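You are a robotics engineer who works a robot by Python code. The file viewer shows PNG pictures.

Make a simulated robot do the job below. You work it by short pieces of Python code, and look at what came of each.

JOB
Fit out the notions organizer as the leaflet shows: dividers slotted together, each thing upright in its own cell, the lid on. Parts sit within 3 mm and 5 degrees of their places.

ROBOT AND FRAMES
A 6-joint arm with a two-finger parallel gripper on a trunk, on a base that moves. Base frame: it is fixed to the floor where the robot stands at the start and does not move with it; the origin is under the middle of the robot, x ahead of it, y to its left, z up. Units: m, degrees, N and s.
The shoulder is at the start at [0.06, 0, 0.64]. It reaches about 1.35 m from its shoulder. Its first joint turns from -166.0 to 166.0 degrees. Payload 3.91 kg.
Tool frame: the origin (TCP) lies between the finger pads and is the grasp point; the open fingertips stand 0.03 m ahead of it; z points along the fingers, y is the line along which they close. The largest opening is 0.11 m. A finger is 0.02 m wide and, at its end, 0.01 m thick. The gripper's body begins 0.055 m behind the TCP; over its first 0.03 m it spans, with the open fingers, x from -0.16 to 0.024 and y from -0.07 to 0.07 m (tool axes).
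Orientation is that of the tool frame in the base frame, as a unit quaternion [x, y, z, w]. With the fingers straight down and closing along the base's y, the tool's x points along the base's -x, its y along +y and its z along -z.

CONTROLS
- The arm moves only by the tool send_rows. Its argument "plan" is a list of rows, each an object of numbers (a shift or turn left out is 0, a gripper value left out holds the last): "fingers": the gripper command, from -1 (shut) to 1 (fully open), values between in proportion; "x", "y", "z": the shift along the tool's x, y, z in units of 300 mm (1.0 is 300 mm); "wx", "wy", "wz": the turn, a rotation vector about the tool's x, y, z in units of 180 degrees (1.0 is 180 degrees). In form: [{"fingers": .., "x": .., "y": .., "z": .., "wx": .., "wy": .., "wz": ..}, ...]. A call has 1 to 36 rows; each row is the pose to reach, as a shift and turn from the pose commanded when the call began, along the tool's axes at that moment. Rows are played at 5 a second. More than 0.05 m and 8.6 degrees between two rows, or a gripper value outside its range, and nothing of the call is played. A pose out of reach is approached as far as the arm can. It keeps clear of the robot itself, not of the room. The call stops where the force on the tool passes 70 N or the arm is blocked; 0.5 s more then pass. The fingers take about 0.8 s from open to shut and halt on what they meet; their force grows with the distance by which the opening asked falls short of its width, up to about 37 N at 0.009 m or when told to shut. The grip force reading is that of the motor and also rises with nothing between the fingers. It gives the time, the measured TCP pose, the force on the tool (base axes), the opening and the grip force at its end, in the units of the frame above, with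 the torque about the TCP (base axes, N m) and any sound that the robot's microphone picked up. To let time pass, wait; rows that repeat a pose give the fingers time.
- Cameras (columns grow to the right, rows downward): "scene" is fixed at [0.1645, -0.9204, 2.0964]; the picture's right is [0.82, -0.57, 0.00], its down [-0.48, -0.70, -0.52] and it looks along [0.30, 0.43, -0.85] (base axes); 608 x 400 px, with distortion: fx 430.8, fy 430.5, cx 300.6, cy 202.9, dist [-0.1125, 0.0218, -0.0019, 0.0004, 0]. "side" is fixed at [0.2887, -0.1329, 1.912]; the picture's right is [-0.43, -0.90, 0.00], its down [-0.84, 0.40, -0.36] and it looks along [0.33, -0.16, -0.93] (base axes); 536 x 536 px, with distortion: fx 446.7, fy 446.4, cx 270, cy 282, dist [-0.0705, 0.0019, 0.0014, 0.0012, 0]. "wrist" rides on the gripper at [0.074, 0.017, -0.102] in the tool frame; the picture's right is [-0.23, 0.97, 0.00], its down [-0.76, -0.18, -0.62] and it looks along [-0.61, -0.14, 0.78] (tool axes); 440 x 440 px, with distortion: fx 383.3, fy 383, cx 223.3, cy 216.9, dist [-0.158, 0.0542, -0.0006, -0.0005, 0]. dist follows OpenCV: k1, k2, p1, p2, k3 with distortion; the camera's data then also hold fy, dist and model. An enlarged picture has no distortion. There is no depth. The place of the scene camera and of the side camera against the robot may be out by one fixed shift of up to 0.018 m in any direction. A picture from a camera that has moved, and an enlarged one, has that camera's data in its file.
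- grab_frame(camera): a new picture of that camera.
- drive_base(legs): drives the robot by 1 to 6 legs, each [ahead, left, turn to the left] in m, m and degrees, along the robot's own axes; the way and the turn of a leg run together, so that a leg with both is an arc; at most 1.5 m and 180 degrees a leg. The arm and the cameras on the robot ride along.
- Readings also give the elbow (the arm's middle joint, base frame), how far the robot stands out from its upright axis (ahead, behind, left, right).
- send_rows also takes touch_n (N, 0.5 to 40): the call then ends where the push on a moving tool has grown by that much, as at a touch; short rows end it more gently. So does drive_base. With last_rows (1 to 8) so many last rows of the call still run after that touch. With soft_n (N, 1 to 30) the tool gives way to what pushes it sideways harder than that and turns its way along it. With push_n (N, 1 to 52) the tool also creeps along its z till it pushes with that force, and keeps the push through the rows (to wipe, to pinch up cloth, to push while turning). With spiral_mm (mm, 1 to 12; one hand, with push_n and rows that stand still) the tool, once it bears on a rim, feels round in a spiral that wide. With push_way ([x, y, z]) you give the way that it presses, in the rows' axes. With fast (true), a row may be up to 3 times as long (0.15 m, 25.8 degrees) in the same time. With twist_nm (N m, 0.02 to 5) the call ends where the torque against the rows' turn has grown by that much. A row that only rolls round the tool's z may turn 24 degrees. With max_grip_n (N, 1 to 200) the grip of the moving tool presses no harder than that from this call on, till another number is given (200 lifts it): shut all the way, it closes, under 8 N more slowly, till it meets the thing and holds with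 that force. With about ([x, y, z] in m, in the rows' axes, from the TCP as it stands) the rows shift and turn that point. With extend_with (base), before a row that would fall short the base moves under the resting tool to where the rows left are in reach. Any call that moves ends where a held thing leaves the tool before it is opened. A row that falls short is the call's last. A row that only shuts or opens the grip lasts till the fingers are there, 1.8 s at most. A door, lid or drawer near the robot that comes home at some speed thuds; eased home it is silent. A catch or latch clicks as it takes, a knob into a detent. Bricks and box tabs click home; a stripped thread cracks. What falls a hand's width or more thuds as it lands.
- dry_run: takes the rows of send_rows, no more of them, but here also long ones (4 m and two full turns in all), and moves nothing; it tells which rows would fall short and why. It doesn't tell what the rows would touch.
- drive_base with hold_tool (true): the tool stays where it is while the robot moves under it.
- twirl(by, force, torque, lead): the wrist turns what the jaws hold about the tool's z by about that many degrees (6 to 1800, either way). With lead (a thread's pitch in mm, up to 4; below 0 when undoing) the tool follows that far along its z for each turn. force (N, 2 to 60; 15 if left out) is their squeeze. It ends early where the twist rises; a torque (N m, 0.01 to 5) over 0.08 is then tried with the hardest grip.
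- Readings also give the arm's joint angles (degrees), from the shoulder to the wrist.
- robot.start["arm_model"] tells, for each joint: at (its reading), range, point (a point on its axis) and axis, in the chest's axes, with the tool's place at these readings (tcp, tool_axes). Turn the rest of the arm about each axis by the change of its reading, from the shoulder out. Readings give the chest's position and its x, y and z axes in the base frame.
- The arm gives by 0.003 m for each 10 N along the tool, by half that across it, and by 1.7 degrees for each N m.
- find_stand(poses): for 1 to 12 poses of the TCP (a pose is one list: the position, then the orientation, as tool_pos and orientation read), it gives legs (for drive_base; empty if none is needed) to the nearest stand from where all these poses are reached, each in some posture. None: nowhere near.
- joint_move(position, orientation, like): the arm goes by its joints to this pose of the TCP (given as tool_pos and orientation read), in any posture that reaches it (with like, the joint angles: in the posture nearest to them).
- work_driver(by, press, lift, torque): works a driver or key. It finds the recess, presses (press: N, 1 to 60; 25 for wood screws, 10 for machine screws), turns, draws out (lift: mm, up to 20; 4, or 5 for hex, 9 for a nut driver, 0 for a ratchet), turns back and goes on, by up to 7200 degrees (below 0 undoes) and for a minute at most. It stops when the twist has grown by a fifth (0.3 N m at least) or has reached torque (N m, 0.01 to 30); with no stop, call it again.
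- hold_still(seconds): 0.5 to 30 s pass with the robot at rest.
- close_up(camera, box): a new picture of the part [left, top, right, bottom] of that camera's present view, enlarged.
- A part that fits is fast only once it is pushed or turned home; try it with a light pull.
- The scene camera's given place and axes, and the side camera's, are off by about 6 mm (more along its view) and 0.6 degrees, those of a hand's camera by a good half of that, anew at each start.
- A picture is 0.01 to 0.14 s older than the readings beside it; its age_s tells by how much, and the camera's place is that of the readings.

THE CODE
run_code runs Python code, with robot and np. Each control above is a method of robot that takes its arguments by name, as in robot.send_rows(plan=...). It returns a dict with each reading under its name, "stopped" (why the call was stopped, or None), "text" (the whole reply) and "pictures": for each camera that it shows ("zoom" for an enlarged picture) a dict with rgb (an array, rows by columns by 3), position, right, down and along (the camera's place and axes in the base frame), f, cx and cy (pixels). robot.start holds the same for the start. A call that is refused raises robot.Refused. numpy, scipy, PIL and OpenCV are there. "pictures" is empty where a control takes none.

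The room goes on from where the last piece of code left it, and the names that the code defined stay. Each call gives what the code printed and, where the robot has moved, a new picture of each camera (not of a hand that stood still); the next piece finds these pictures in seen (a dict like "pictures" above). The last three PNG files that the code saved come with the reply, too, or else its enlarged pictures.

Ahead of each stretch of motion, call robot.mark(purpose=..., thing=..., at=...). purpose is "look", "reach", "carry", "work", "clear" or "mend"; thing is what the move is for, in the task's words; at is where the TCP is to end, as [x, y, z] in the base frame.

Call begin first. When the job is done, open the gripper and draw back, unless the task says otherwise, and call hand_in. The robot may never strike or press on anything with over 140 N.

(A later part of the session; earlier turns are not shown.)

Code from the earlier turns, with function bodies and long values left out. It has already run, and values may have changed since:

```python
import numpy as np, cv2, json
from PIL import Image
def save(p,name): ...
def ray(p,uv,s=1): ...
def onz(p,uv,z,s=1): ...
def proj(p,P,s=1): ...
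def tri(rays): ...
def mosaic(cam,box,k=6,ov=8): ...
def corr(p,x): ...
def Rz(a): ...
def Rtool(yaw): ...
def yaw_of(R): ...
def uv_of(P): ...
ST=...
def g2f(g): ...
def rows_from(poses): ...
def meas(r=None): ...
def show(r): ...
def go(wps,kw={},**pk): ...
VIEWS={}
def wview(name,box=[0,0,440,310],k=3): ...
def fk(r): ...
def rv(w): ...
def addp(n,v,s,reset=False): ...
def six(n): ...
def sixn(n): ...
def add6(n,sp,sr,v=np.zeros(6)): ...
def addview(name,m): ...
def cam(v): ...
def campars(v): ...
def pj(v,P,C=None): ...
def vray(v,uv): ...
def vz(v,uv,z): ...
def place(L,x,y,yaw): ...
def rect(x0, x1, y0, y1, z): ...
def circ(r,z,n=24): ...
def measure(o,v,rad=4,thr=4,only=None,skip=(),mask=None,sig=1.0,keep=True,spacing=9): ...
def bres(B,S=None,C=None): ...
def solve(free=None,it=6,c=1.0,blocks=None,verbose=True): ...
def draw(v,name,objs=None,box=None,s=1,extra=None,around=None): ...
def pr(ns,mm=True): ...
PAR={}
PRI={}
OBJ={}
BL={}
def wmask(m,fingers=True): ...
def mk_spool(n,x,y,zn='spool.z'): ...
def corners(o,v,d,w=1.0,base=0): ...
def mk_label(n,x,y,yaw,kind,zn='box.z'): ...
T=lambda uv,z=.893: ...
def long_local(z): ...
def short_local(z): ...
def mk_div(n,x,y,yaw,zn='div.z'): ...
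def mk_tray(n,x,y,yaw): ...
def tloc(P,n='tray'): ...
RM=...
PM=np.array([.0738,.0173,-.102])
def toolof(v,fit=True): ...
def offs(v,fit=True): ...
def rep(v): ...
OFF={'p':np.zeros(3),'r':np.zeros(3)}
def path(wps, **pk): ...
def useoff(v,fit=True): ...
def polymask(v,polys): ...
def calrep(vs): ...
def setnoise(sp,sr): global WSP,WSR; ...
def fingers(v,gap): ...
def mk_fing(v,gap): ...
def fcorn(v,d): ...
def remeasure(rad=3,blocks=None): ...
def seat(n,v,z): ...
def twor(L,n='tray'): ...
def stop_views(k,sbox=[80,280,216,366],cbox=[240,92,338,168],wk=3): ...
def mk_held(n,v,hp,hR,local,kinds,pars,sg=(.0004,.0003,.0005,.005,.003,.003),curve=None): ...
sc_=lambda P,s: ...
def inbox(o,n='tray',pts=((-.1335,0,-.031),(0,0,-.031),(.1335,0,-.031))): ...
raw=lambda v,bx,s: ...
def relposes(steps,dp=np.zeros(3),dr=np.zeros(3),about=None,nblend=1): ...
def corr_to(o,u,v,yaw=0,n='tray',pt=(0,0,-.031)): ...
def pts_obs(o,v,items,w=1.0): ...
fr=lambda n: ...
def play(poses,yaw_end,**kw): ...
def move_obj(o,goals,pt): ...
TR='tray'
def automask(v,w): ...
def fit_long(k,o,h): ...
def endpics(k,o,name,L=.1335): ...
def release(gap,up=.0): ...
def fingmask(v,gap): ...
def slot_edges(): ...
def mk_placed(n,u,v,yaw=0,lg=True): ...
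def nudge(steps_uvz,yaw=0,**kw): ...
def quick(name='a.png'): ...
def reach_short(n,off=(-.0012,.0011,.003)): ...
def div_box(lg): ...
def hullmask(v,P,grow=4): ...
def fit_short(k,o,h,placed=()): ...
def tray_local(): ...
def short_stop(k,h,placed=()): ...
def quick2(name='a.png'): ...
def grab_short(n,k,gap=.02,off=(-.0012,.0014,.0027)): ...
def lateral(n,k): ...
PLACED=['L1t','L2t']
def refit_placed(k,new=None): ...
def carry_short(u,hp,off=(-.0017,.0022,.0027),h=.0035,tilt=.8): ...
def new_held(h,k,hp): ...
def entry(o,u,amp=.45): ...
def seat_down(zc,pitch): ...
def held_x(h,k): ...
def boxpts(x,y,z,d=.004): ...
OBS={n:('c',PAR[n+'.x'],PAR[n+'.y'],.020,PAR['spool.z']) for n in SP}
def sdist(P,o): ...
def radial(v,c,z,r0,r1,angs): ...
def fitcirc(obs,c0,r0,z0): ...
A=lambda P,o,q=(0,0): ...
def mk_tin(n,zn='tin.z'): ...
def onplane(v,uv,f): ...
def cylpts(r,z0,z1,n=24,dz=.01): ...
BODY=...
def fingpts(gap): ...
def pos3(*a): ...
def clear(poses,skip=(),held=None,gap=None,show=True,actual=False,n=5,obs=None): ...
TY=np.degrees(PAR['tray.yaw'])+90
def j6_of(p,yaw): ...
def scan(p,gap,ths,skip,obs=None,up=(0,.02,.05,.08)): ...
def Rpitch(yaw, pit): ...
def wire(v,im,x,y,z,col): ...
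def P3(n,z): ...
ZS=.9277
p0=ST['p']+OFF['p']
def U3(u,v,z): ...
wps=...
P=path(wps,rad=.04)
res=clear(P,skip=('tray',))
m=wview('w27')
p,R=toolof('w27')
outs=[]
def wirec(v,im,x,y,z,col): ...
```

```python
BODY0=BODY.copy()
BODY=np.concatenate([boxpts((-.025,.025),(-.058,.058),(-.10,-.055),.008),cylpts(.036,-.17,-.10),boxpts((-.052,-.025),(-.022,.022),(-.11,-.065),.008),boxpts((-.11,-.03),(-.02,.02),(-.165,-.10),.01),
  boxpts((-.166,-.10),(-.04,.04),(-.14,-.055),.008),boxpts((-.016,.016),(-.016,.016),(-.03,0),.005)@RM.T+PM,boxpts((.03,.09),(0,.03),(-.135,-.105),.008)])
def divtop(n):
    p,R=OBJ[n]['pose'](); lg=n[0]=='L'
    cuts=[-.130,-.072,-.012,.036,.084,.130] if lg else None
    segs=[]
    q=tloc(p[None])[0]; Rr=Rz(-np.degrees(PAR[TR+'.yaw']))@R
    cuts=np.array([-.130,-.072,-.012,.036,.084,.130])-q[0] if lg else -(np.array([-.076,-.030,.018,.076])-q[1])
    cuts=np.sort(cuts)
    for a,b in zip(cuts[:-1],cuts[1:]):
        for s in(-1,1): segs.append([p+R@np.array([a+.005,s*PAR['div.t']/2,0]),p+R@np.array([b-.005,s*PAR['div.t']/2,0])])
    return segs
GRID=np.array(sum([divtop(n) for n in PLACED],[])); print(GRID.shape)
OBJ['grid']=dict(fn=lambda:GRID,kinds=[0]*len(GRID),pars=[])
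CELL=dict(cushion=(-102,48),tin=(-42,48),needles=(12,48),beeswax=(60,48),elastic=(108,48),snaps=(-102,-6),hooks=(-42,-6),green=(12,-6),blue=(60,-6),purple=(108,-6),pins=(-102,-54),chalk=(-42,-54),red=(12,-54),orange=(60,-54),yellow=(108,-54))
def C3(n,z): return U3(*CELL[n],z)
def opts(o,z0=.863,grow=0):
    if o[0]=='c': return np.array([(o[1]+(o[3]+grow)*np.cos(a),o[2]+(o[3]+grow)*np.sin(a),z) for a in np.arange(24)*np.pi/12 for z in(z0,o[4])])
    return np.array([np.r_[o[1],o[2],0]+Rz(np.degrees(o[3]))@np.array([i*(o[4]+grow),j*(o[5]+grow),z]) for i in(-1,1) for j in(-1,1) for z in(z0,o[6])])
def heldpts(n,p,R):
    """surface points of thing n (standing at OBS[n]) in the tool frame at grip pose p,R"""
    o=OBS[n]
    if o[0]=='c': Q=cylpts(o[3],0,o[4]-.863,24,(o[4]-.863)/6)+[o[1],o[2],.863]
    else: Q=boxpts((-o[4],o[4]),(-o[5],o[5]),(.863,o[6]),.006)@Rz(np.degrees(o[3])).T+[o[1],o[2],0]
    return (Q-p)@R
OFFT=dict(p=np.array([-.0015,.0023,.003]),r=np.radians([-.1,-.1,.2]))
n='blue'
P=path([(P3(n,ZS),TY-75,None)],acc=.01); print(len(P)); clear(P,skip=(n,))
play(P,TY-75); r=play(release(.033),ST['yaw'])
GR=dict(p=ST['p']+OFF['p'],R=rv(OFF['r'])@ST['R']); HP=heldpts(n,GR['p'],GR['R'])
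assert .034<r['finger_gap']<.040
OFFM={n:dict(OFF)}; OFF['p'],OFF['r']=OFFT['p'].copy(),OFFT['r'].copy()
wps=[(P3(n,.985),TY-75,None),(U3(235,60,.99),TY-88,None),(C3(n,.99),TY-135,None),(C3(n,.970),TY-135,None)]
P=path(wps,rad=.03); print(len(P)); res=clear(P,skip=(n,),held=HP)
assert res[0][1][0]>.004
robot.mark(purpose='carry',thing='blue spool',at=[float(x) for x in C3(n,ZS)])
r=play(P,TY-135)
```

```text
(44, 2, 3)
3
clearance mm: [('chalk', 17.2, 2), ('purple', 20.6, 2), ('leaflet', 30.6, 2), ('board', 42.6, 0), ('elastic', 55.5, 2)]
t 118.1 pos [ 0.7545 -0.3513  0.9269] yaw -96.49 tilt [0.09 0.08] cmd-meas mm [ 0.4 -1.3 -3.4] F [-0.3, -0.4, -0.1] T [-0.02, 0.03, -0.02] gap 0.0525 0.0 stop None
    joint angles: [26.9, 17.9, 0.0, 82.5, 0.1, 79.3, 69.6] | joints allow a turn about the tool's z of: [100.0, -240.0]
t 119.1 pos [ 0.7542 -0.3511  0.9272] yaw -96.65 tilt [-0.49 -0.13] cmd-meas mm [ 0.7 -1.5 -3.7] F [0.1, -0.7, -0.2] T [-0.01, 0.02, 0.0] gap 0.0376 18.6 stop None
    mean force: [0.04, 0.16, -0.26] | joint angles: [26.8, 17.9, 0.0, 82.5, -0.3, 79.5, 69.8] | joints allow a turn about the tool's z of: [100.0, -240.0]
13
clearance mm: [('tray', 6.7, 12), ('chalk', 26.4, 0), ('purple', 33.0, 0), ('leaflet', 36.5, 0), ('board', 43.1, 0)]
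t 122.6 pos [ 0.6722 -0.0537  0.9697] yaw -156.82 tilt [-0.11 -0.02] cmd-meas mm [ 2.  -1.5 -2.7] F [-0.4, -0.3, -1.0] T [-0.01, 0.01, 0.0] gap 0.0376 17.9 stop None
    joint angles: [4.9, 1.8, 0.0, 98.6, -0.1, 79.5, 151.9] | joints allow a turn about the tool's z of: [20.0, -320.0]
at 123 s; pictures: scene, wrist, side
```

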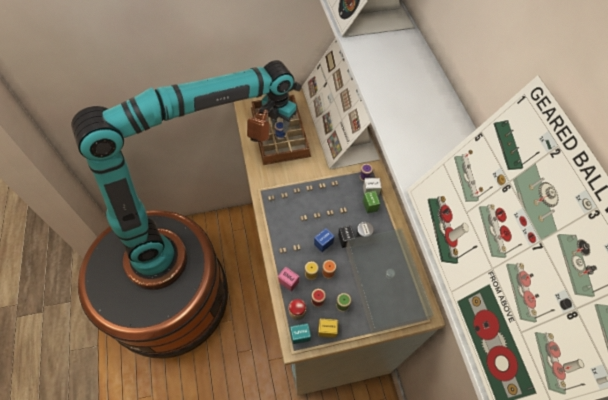

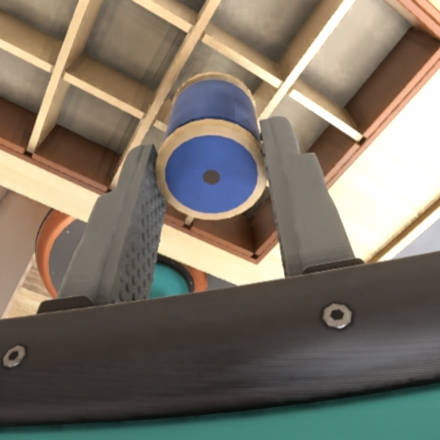

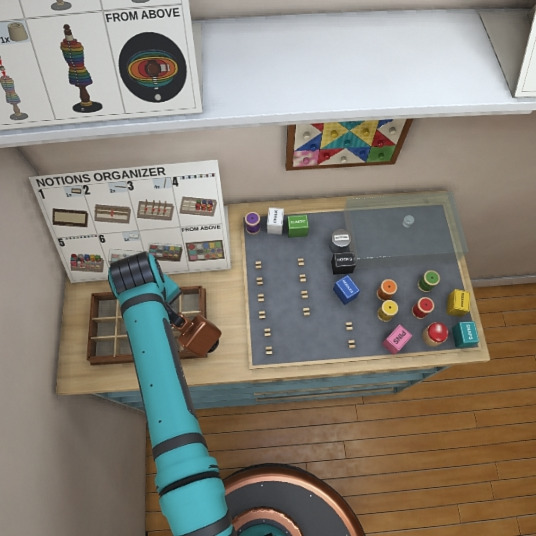

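```python
INTRAY=[]
def circ3(r,z,n=24):
    a=np.arange(n+1)*2*np.pi/n; Q=np.stack([r*np.cos(a),r*np.sin(a),0*a+z],1); return np.stack([Q[:-1],Q[1:]],1)
def mk_free(n,c,yaw,local,kinds,curve=None,sg=(.002,.002,.001,.03,.03,.03)):
    """held thing: free 6-dof pose about its top centre c"""
    for i,s in enumerate(sg): addp(n+'f%d'%i,0,s,True)
    c=np.array(c)
    def pose(): x=six(n+'f'); return c+x[:3],rv(x[3:])@Rz(yaw)
    def fn(): p,R=pose(); return p+local@R.T
    OBJ[n]=dict(fn=fn,pose=pose,kinds=kinds,pars=sixn(n+'f'),curve=curve); return n
def tray_fit(k,held=None,gap=None,rads=(16,6,3)):
    v='w%d'%k; m=wview(v); addview(v,m); fingmask(v,ST['last']['finger_gap'] if gap is None else gap); base=m['mask'].copy()
    p,R=toolof(v)
    for rad in rads:
        p,R=toolof(v); mk=base.copy()
        for n in INTRAY: mk|=hullmask(v,opts(OBS[n]),rad//2+4)
        if held is not None: mk|=hullmask(v,p+held@R.T,rad//2+10)
        m['mask']=mk; measure('grid',v,rad=rad,thr=2); solve(free=sixn(v+'_'),verbose=False)
    m['mask']=base; rep(v); return v
def spool_fit(v,n):
    p,R=toolof(v); top=p+R@(GR['R'].T@(P3(n,PAR['spool.z'])-GR['p']))
    loc=np.concatenate([circ3(PAR['spool.r'],0),circ3(PAR['spool.rh'],0,8),circ3(.019,-.0505)])
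    o=mk_free(n+'@'+v,top,0,loc,[0]*56,range(56))
    # bottom flange: only the arc that faces the camera
    d=VIEWS[v]['position']-top; a0=np.arctan2(d[1],d[0]); arc=[32+i for i in range(24) if abs((((i+.5)*np.pi/12-a0)+np.pi)%(2*np.pi)-np.pi)<.9]
    for rad in(12,5,3):
        measure(o,v,rad=rad,thr=3,only=list(range(32))); solve(free=sixn(o+'f'),verbose=False)
    c,Rs=OBJ[o]['pose'](); b=c+Rs@[0,0,-.054]
    print(n,'top',(tloc(c[None])[0]*1e3).round(2),'bottom',(tloc(b[None])[0]*1e3).round(2),'tilt',np.degrees(Rs[:2,2]).round(2),'in tool',(R.T@(c-p)*1e3).round(2))
    return o,c,Rs
v=tray_fit(28,HP); o,c,Rs=spool_fit(v,'blue'); draw(v,'a.png',objs=['grid',o])
save(mosaic('scene',[255,100,315,165],6),'b.png')
```

```text
w28 cam in tool [ 0.0751  0.0172 -0.1022] [-27.5178 -34.3961  98.7457]
w28 tool [ 0.6727 -0.0533  0.9706] yaw -156.73 tilt [-0.04 -0.08] | act-cmd [-1.49  1.88  3.59] [-0.18 -0.06  0.01] | read-act [-0.5 -0.4 -0.9] [ 0.06  0.07 -0.08] | fit [-0.78 -0.04  0.82  1.29 -0.3  -0.77]
blue top [ 60.35  -5.61 961.25] bottom [ 60.46  -5.69 907.26] tilt [0.12 0.08] in tool [0.2  0.13 9.34]
at 123 s; pictures: a.png, b.png
```

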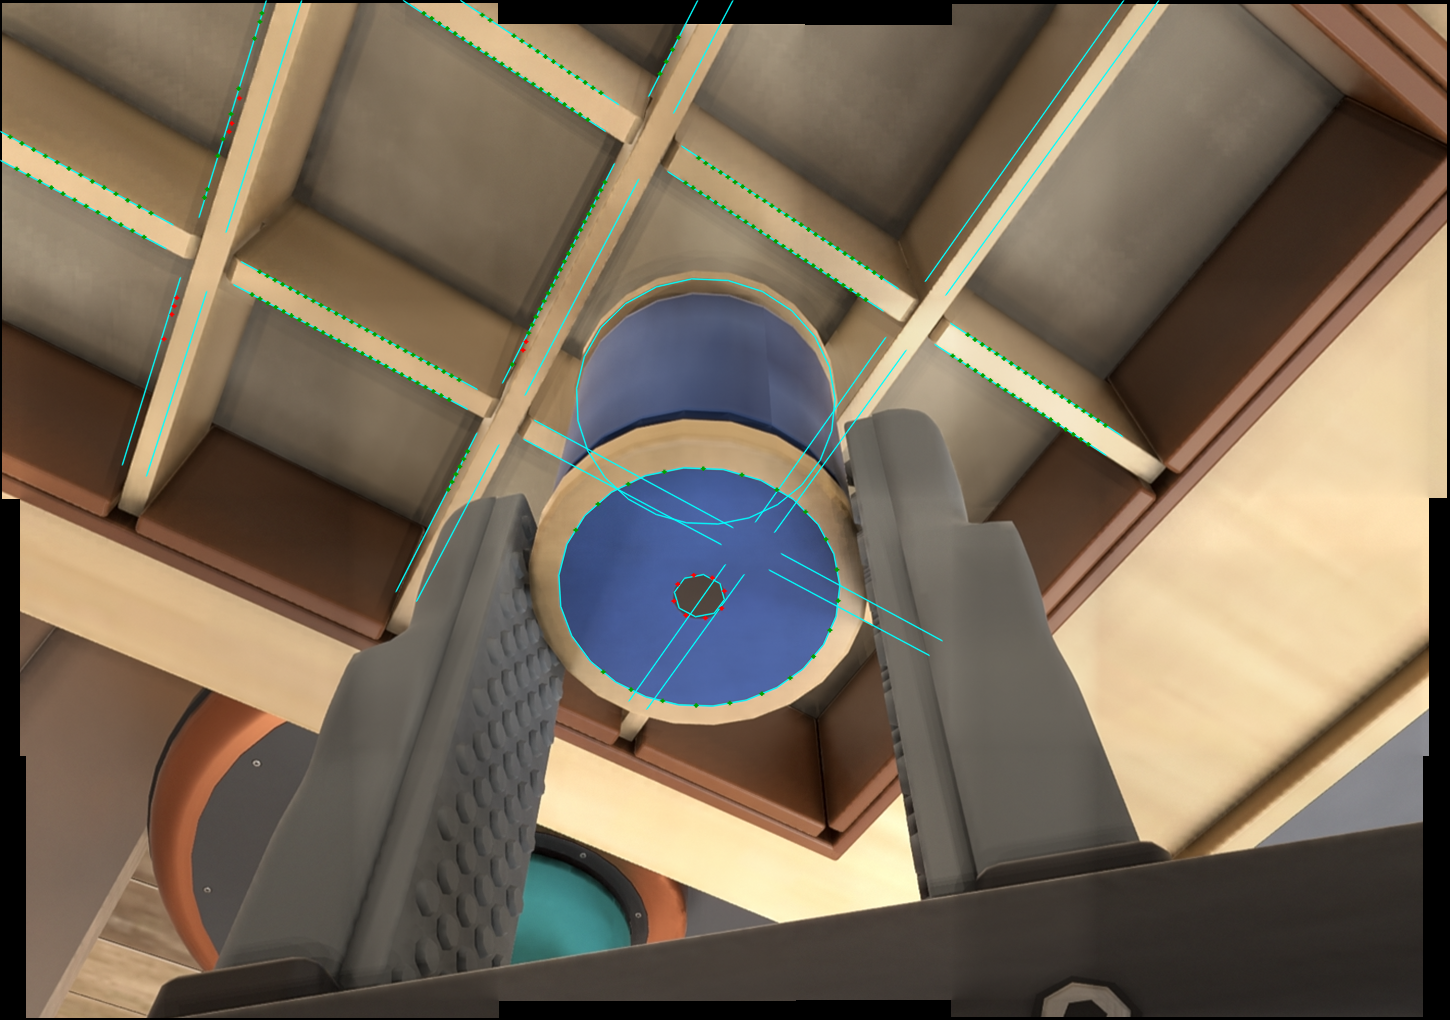

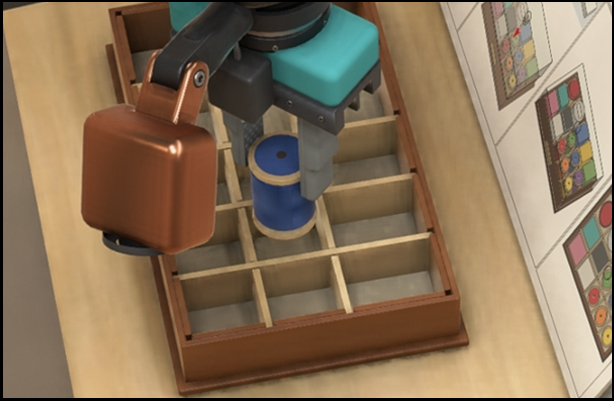

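```python
from scipy.ndimage import map_coordinates
def coarse(v,segs,rng=.004,st=.00025):
    m=VIEWS[v]; im=cv2.GaussianBlur(m['rgb'].astype(np.float32),(0,0),1.5)
    gx=cv2.Sobel(im,cv2.CV_32F,1,0)/8; gy=cv2.Sobel(im,cv2.CV_32F,0,1)/8
    t=np.linspace(.05,.95,10); Pp=(segs[:,None,0]*(1-t)[None,:,None]+segs[:,None,1]*t[None,:,None]).reshape(-1,3); D=np.repeat(segs[:,1]-segs[:,0],10,0)
    U0=pj(v,Pp); T=pj(v,Pp+D*.01)-U0; T/=np.linalg.norm(T,axis=1)[:,None]; N=np.stack([-T[:,1],T[:,0]],1)
    H,W=im.shape[:2]; ok=(U0[:,0]>40)&(U0[:,0]<W-40)&(U0[:,1]>40)&(U0[:,1]<H-40); ok[ok]&=~m['mask'][U0[ok,1].astype(int),U0[ok,0].astype(int)]
    Pp,N=Pp[ok],N[ok]; best=(-1,0,0)
    for dx in np.arange(-rng,rng+1e-9,st):
        for dy in np.arange(-rng,rng+1e-9,st):
            U=np.clip(np.round(pj(v,Pp+[dx,dy,0])).astype(int),0,[W-1,H-1]); g=np.linalg.norm(gx[U[:,1],U[:,0]]*N[:,:1]+gy[U[:,1],U[:,0]]*N[:,1:],axis=1)
            s=np.minimum(g,10).mean()
            if s>best[0]: best=(s,dx,dy)
    PAR[v+'_0']-=best[1]; PAR[v+'_1']-=best[2]; print('coarse',np.round(best,4),ok.sum())
def tray_fit(k,held=None,gap=None,rads=(7,4,3),new=True,extra=()):
    v='w%d'%k
    if new: m=wview(v); addview(v,m)
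    m=VIEWS[v]; fingmask(v,ST['last']['finger_gap'] if gap is None else gap); base=m['mask'].copy()
    for i,rad in enumerate((20,)+rads):
        p,R=toolof(v); mk=base.copy()
        for n in INTRAY: mk|=hullmask(v,opts(OBS[n]),rad//2+4)
        if held is not None: mk|=hullmask(v,p+held@R.T,rad//2+10)
        m['mask']=mk
        if i==0: coarse(v,GRID); continue
        measure('grid',v,rad=rad,thr=2)
        m['mask']=base
        for n,kw in extra: measure(n,v,rad=rad,**kw)
        solve(free=sixn(v+'_'),verbose=False)
    m['mask']=base; rep(v); return v
for k in sixn('w28_'): PAR[k]=0
v=tray_fit(28,HP,new=False); BL.pop(('blue@w28','w28'),None); o,c,Rs=spool_fit(v,'blue'); draw(v,'a.png',objs=['grid',o])
```

```text
coarse [ 9.5099  0.0005 -0.0015] 166
w28 tool [ 0.6724 -0.053   0.9698] yaw -156.84 tilt [0.44 0.53] | act-cmd [-1.84  2.26  2.76] [ 0.43 -0.54 -0.09] | read-act [-0.2 -0.7 -0.1] [-0.55  0.55  0.02] | fit [-1.97 -0.89  0.75 11.85 -8.72 -2.6 ]
blue top [ 60.02  -6.05 960.39] bottom [ 59.47  -5.93 906.39] tilt [-0.33 -0.49] in tool [0.18 0.12 9.38]
at 123 s; pictures: a.png
```

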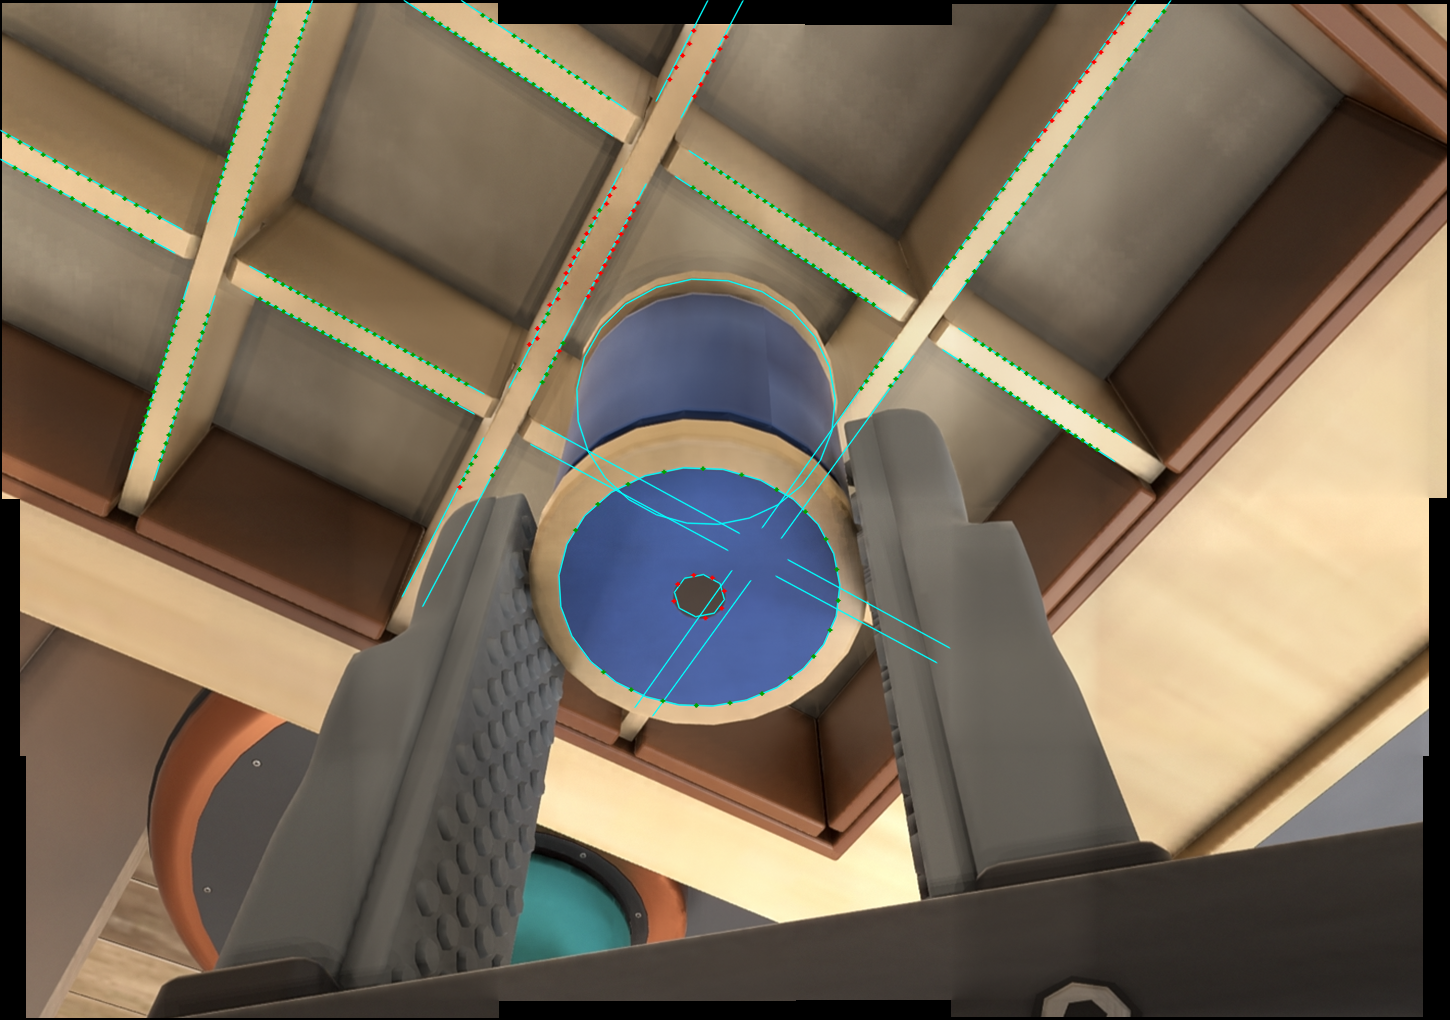

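```python
print([PRI[k] for k in sixn('w28_')])
def tray_fit(k,held=None,gap=None,rads=(7,4,3),new=True,extra=()):
    v='w%d'%k
    if new: m=wview(v); addview(v,m)
    m=VIEWS[v]; fingmask(v,ST['last']['finger_gap'] if gap is None else gap); base=m['mask'].copy()
    for key in sixn(v+'_'): PAR[key]=0
    for i,rad in enumerate((20,)+rads):
        p,R=toolof(v); mk=base.copy()
        for n in INTRAY: mk|=hullmask(v,opts(OBS[n]),rad//2+4)
        if held is not None: mk|=hullmask(v,p+held@R.T,rad//2+10)
        m['mask']=mk
        if i==0: coarse(v,GRID); continue
        measure('grid',v,rad=rad,thr=2)
        m['mask']=base
        for n,kw in extra: measure(n,v,rad=rad,**kw)
        solve(free=[v+'_%d'%j for j in(0,1,2,5)],verbose=False)
    m['mask']=base; rep(v); return v
BL.pop(('blue@w28','w28'),None)
v=tray_fit(28,HP,new=False); o,c,Rs=spool_fit(v,'blue'); draw(v,'a.png',objs=['grid',o])
```

```text
[(0.0, 0.001), (0.0, 0.001), (0.0, 0.001), (0.0, 0.002), (0.0, 0.002), (0.0, 0.002)]
coarse [ 9.5099  0.0005 -0.0015] 166
w28 tool [ 0.6731 -0.0519  0.9702] yaw -156.67 tilt [-0.06 -0.15] | act-cmd [-1.07  3.28  3.23] [-0.25 -0.04  0.08] | read-act [-0.9 -1.8 -0.5] [ 0.13  0.05 -0.15] | fit [-0.34  1.57  0.41  0.    0.    0.35]
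blue top [ 58.92  -5.74 960.86] bottom [ 59.13  -5.82 906.86] tilt [0.16 0.17] in tool [0.18 0.12 9.37]
at 123 s; pictures: a.png
```

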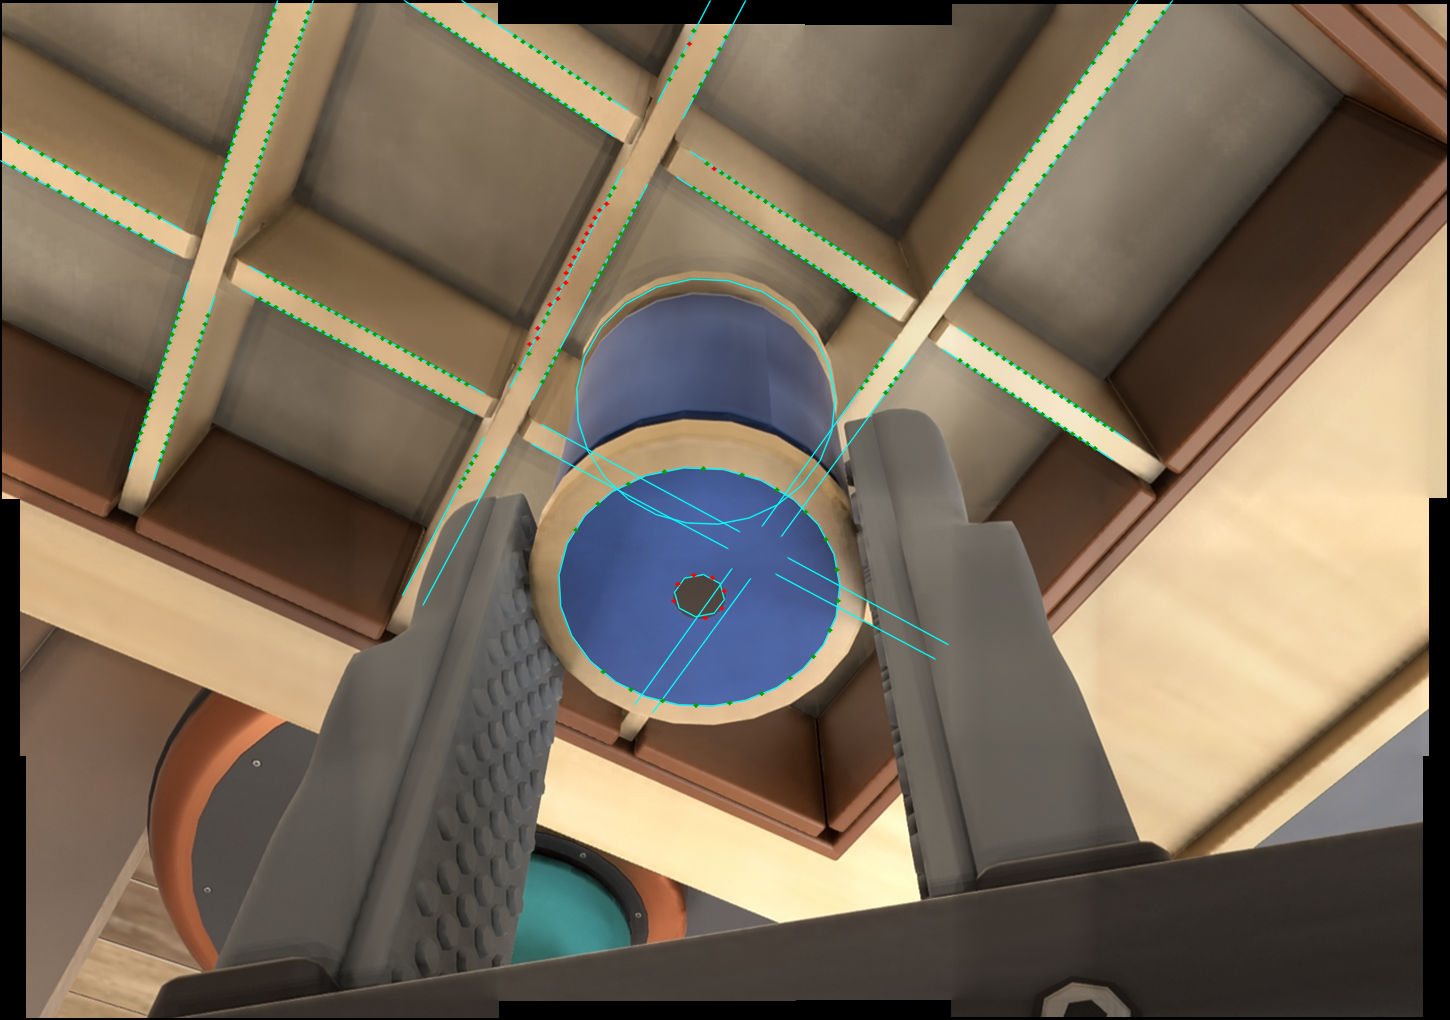

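```python
def lower(n,b,press=.0008,touch=7,dr=np.zeros(3),drop=0):
    """b: measured bottom centre of the held thing"""
    d=C3(n,PAR['T.zf']+drop-press)-b; H=-d[2]; tail=[.004,.003,.002,.001]; m=int(np.ceil((H-.010)/.005)); steps=[(H-.010)/m]*m+tail
    P=relposes(steps,dp=np.r_[d[:2],0],dr=dr,nblend=2); return play(P,ST['yaw'],touch_n=touch)
useoff(v)
r=lower('blue',c+Rs@[0,0,-.054])
pp=P3('purple',ZS); res=[]
for th in list(range(-180,-85,5))+list(range(100,180,5)):
    for pit in range(-10,26,5):
        R=Rpitch(th+TY,pit)
        q=clear([(pp+[0,0,h],R,.046) for h in(0,.03,.06)],skip=('purple','blue'),show=False,actual=True)
        res.append((pit,round(q[0][1][0]*1e3,1),th,q[0][0],q[1][0],round(q[1][1][0]*1e3,1),round(j6_of(pp,th+TY))))
for pit in range(-10,26,5):
    print(sorted([x for x in res if x[0]==pit],reverse=True)[:3])
```

```text
t 125.1 pos [ 0.6716 -0.0548  0.9275] yaw -156.82 tilt [ 0.05 -0.22] cmd-meas mm [ 2.1 -1.2 -5.4] F [0.5, -1.1, 4.0] T [-0.05, 0.0, -0.03] gap 0.0376 18.4 stop None
    joint angles: [5.1, 2.3, 0.0, 102.6, -0.2, 74.9, 151.7] | joints allow a turn about the tool's z of: [20.0, -320.0]
[(-10, -14.9, 145, 'board', 'back wall', -9.4, -148), (-10, -16.0, 150, 'back wall', 'board', -8.0, -153), (-10, -16.5, 125, 'leaflet', 'board', -14.3, -128)]
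[(-5, -8.4, 150, 'back wall', 'board', -3.6, -153), (-5, -9.8, 145, 'board', 'back wall', -2.3, -148), (-5, -10.4, 135, 'board', 'leaflet', -2.4, -138)]
[(0, -0.1, 150, 'back wall', 'leaflet', 1.1, -153), (0, -3.6, 135, 'board', 'leaflet', -3.3, -138), (0, -4.1, 140, 'board', 'leaflet', 3.4, -143)]
[(5, -2.1, 160, 'leaflet', 'back wall', 0.4, -163), (5, -2.2, 140, 'leaflet', 'board', 3.1, -143), (5, -2.9, 165, 'back wall', 'leaflet', -0.9, -168)]
[(10, 4.8, -135, 'back wall', 'leaflet', 9.2, 132), (10, 3.6, -130, 'leaflet', 'back wall', 7.5, 127), (10, 2.8, 175, 'leaflet', 'back wall', 3.9, -178)]
[(15, 13.1, -135, 'back wall', 'chalk', 14.0, 132), (15, 12.6, -130, 'leaflet', 'back wall', 15.1, 127), (15, 11.7, -140, 'back wall', 'chalk', 12.1, 137)]
[(20, 17.8, -125, 'chalk', 'leaflet', 18.3, 122), (20, 16.1, -130, 'chalk', 'leaflet', 22.2, 127), (20, 14.7, -120, 'leaflet', 'chalk', 19.9, 117)]
[(25, 15.6, -125, 'elastic', 'chalk', 17.2, 122), (25, 15.4, -130, 'chalk', 'elastic', 22.4, 127), (25, 14.0, -135, 'chalk', 'leaflet', 23.3, 132)]
at 125 s; pictures: scene, wrist, side
```

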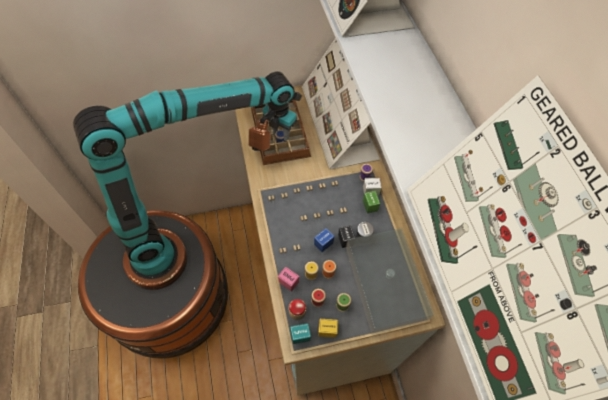

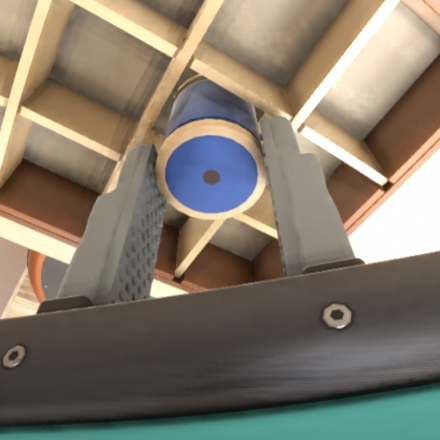

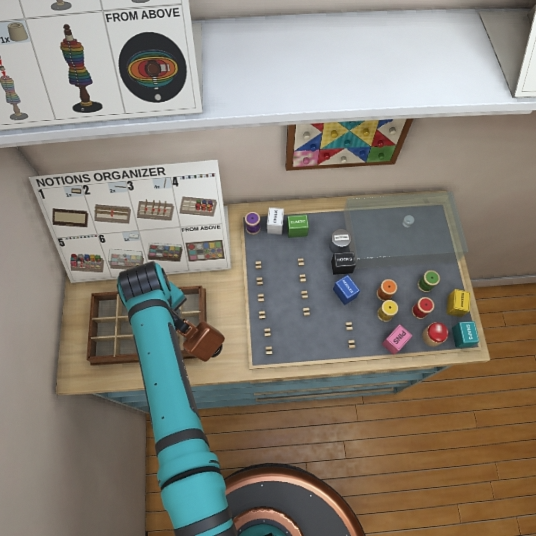

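```python
def placed(n,uv=None,yaw=None):
    o=OBS[n]; c=C3(n,0) if uv is None else U3(*uv,0)
    OBS[n]=(o[0],c[0],c[1])+(o[3:] if o[0]=='c' else (PAR[TR+'.yaw']+np.radians(yaw),)+o[4:])
    if n not in INTRAY: INTRAY.append(n)
v=tray_fit(29,HP); o,c,Rs=spool_fit(v,'blue')
placed('blue')
th,pit=-130,18
Rg=Rpitch(th+TY,pit); pg=P3('purple',.915)-Rg@[0,0,.0135]
print(scan(C3('purple',ZS),.044,range(-145,-100,5),('purple',)))
for t2 in range(-140,-100,5):
    R2=Rpitch(t2+TY,pit); p2=C3('purple',.915)-R2@[0,0,.0135]
    print(t2,[(k,round(d*1e3,1)) for k,(d,i) in clear([(p2+[0,0,h],R2,.044) for h in np.arange(0,.03,.003)],skip=('purple',),show=False,actual=True)[:3]])
p0=ST['p']+OFF['p']
sv=(dict(ST),dict(OFF))
OFF['p']=np.array([-.0012,.0016,.0042]); OFF['r']=np.radians([.0,-.2,.2]); OFF['tilt']=Rtool(th+TY)@np.radians([0,pit,0]); ST['gap']=.044
wps=[(ST['p']+OFF['p']+[0,0,.045],TY-135,.044),(U3(290,110,.985),TY+th,.048),(pg+[0,0,.045],TY+th,.048),(pg+[0,0,.028],TY+th,.048)]
P=path(wps,rad=.04); print(len(P)); res=clear(P,skip=('blue',)); clear(P[:5],skip=())
print(robot.dry_run(plan=rows_from(P))['text'])
```

```text
w29 cam in tool [ 0.0755  0.0178 -0.1015] [-27.2269 -34.4626  98.717 ]
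coarse [ 9.592   0.0015 -0.0002] 144
w29 tool [ 0.6723 -0.0544  0.9272] yaw -156.70 tilt [ 0.17 -0.1 ] | act-cmd [-1.45  1.59  5.11] [-0.2  -0.27  0.04] | read-act [-0.7 -0.4  0.3] [-0.12  0.12 -0.12] | fit [-1.3   0.2   0.42  0.    0.    0.26]
blue top [ 61.48  -5.61 917.89] bottom [ 61.54  -5.51 863.89] tilt [-0.07  0.09] in tool [0.19 0.13 9.35]
[(-145, -0.8, 'blue'), (-140, 1.8, 'blue'), (-135, 4.2, 'tray'), (-130, 4.2, 'tray'), (-125, 4.2, 'tray'), (-120, 4.2, 'tray'), (-115, 4.2, 'tray'), (-110, 4.2, 'tray'), (-105, 4.2, 'tray')]
-140 [('blue', -1.2), ('tray', 2.4), ('leaflet', 121.7)]
-135 [('blue', 1.5), ('tray', 2.4), ('leaflet', 120.5)]
-130 [('tray', 2.4), ('blue', 4.3), ('leaflet', 119.5)]
-125 [('tray', 2.4), ('blue', 6.9), ('leaflet', 118.8)]
-120 [('tray', 2.4), ('blue', 9.1), ('leaflet', 118.3)]
-115 [('tray', 2.4), ('blue', 11.1), ('leaflet', 118.0)]
-110 [('tray', 2.4), ('blue', 13.1), ('leaflet', 118.0)]
-105 [('tray', 2.4), ('blue', 15.3), ('leaflet', 118.2)]
13
clearance mm: [('purple', 13.1, 12), ('tray', 15.8, 0), ('leaflet', 20.8, 11), ('back wall', 21.8, 12), ('chalk', 22.9, 12)]
clearance mm: [('blue', 1.6, 0), ('tray', 15.8, 0), ('leaflet', 93.2, 4), ('shelf', 153.0, 4), ('purple', 175.2, 4)]
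every row is in reach
at 125 s; pictures: scene, wrist, side, 641_zoom.png, 642_zoom.png, 643_zoom.png
```

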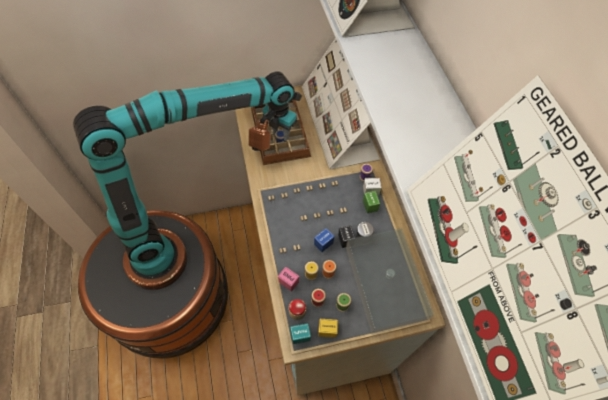

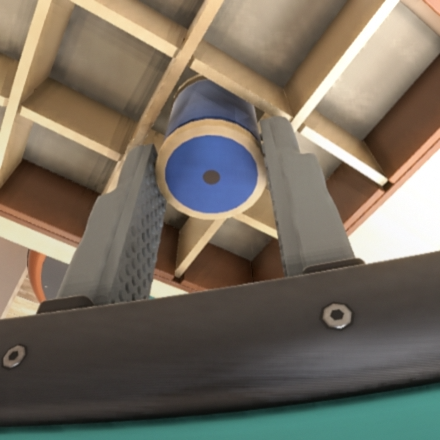

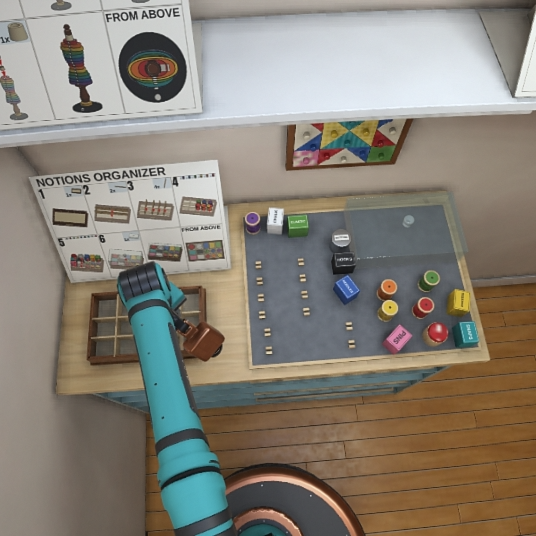

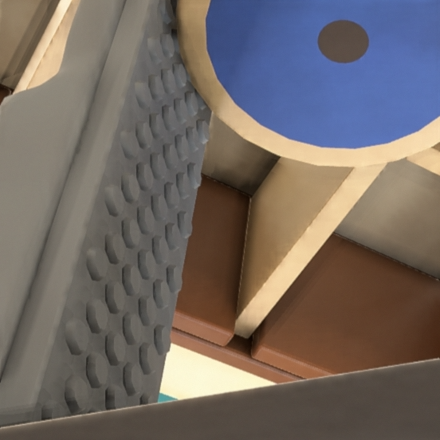

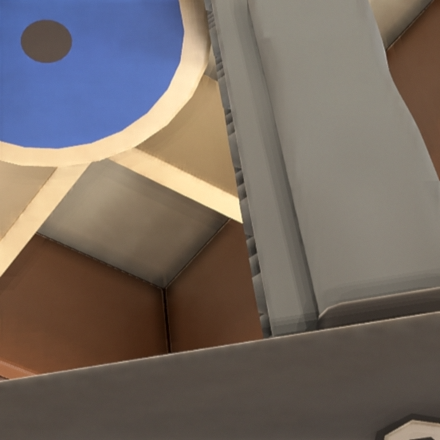

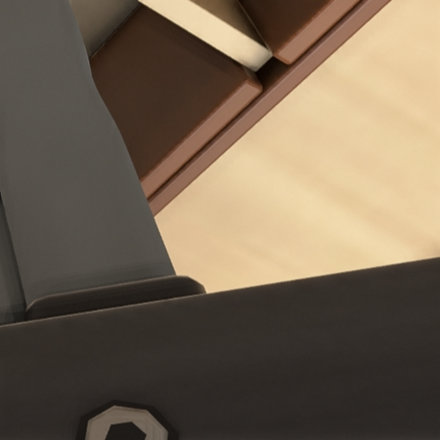

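```python
placed('blue',(61.5,-5.6))
robot.mark(purpose='clear',thing='blue spool',at=[float(x) for x in ST['p']+OFF['p']+[0,0,.045]])
play(release(.044,.0012),ST['yaw'])
P=path(wps,rad=.04); res=clear(P,skip=('blue',))
robot.mark(purpose='reach',thing='purple spool',at=[float(x) for x in pg])
r=play(P,TY+th)
def mat_fit(k,names,gap=None,tilt=False):
    v='w%d'%k; m=wview(v); addview(v,m); fingmask(v,ST['last']['finger_gap'] if gap is None else gap)
    coarse(v,np.concatenate([OBJ[n]['fn']() for n in names]))
    for rad in(8,4,3):
        for n in names: measure(n,v,rad=rad,thr=3)
        solve(free=[v+'_%d'%j for j in((0,1,2,3,4,5) if tilt else(0,1,2,5))],verbose=False)
    rep(v); draw(v,'a.png',objs=names); return v
v=mat_fit(30,['purple','chalk'])
p,R=toolof(v); print('purple in tool',R.T@(P3('purple',.915)-p), 'err',(p-pg)*1e3)
save(mosaic('side',[205,170,315,260],5),'b.png'); save(mosaic('scene',[315,110,405,205],6),'c.png')
```

```text
t 125.8 pos [ 0.6722 -0.0546  0.9261] yaw -156.82 tilt [-0.09 -0.14] cmd-meas mm [ 1.5 -1.4 -2.8] F [0.1, 0.4, 0.3] T [-0.02, 0.0, -0.01] gap 0.0437 0.0 stop None
    joint angles: [5.1, 2.4, 0.0, 102.6, -0.1, 74.9, 151.7] | joints allow a turn about the tool's z of: [20.0, -320.0]
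clearance mm: [('purple', 13.1, 12), ('tray', 16.9, 0), ('leaflet', 20.8, 11), ('back wall', 21.8, 12), ('chalk', 22.9, 12)]
t 129.6 pos [ 0.8312 -0.349   0.9555] yaw -151.55 tilt [15.37  8.45] cmd-meas mm [ 0.6 -1.2 -3.9] F [0.5, -0.1, 0.1] T [0.02, -0.01, 0.0] gap 0.0474 0.1 stop None
    joint angles: [28.0, 20.9, 0.0, 76.2, 15.6, 73.2, 120.2] | joints allow a turn about the tool's z of: [50.0, -290.0]
w30 cam in tool [ 0.0725  0.0171 -0.1019] [-27.4603 -34.5248  98.7527]
coarse [ 9.9658 -0.0012 -0.0015] 331
w30 tool [ 0.8313 -0.3481  0.9555] yaw -151.39 tilt [15.35  8.43] | act-cmd [-0.51  2.12  3.82] [-0.11 -0.02  0.34] | read-act [-0.1 -0.9  0. ] [ 0.07 -0.   -0.14] | fit [1.22 1.57 0.42 0.   0.   1.41]
purple in tool [-0.0092  0.0002  0.0395] err [ 0.6917  0.5207 27.6229]
at 130 s; pictures: scene, wrist, side, a.png, b.png, c.png
```

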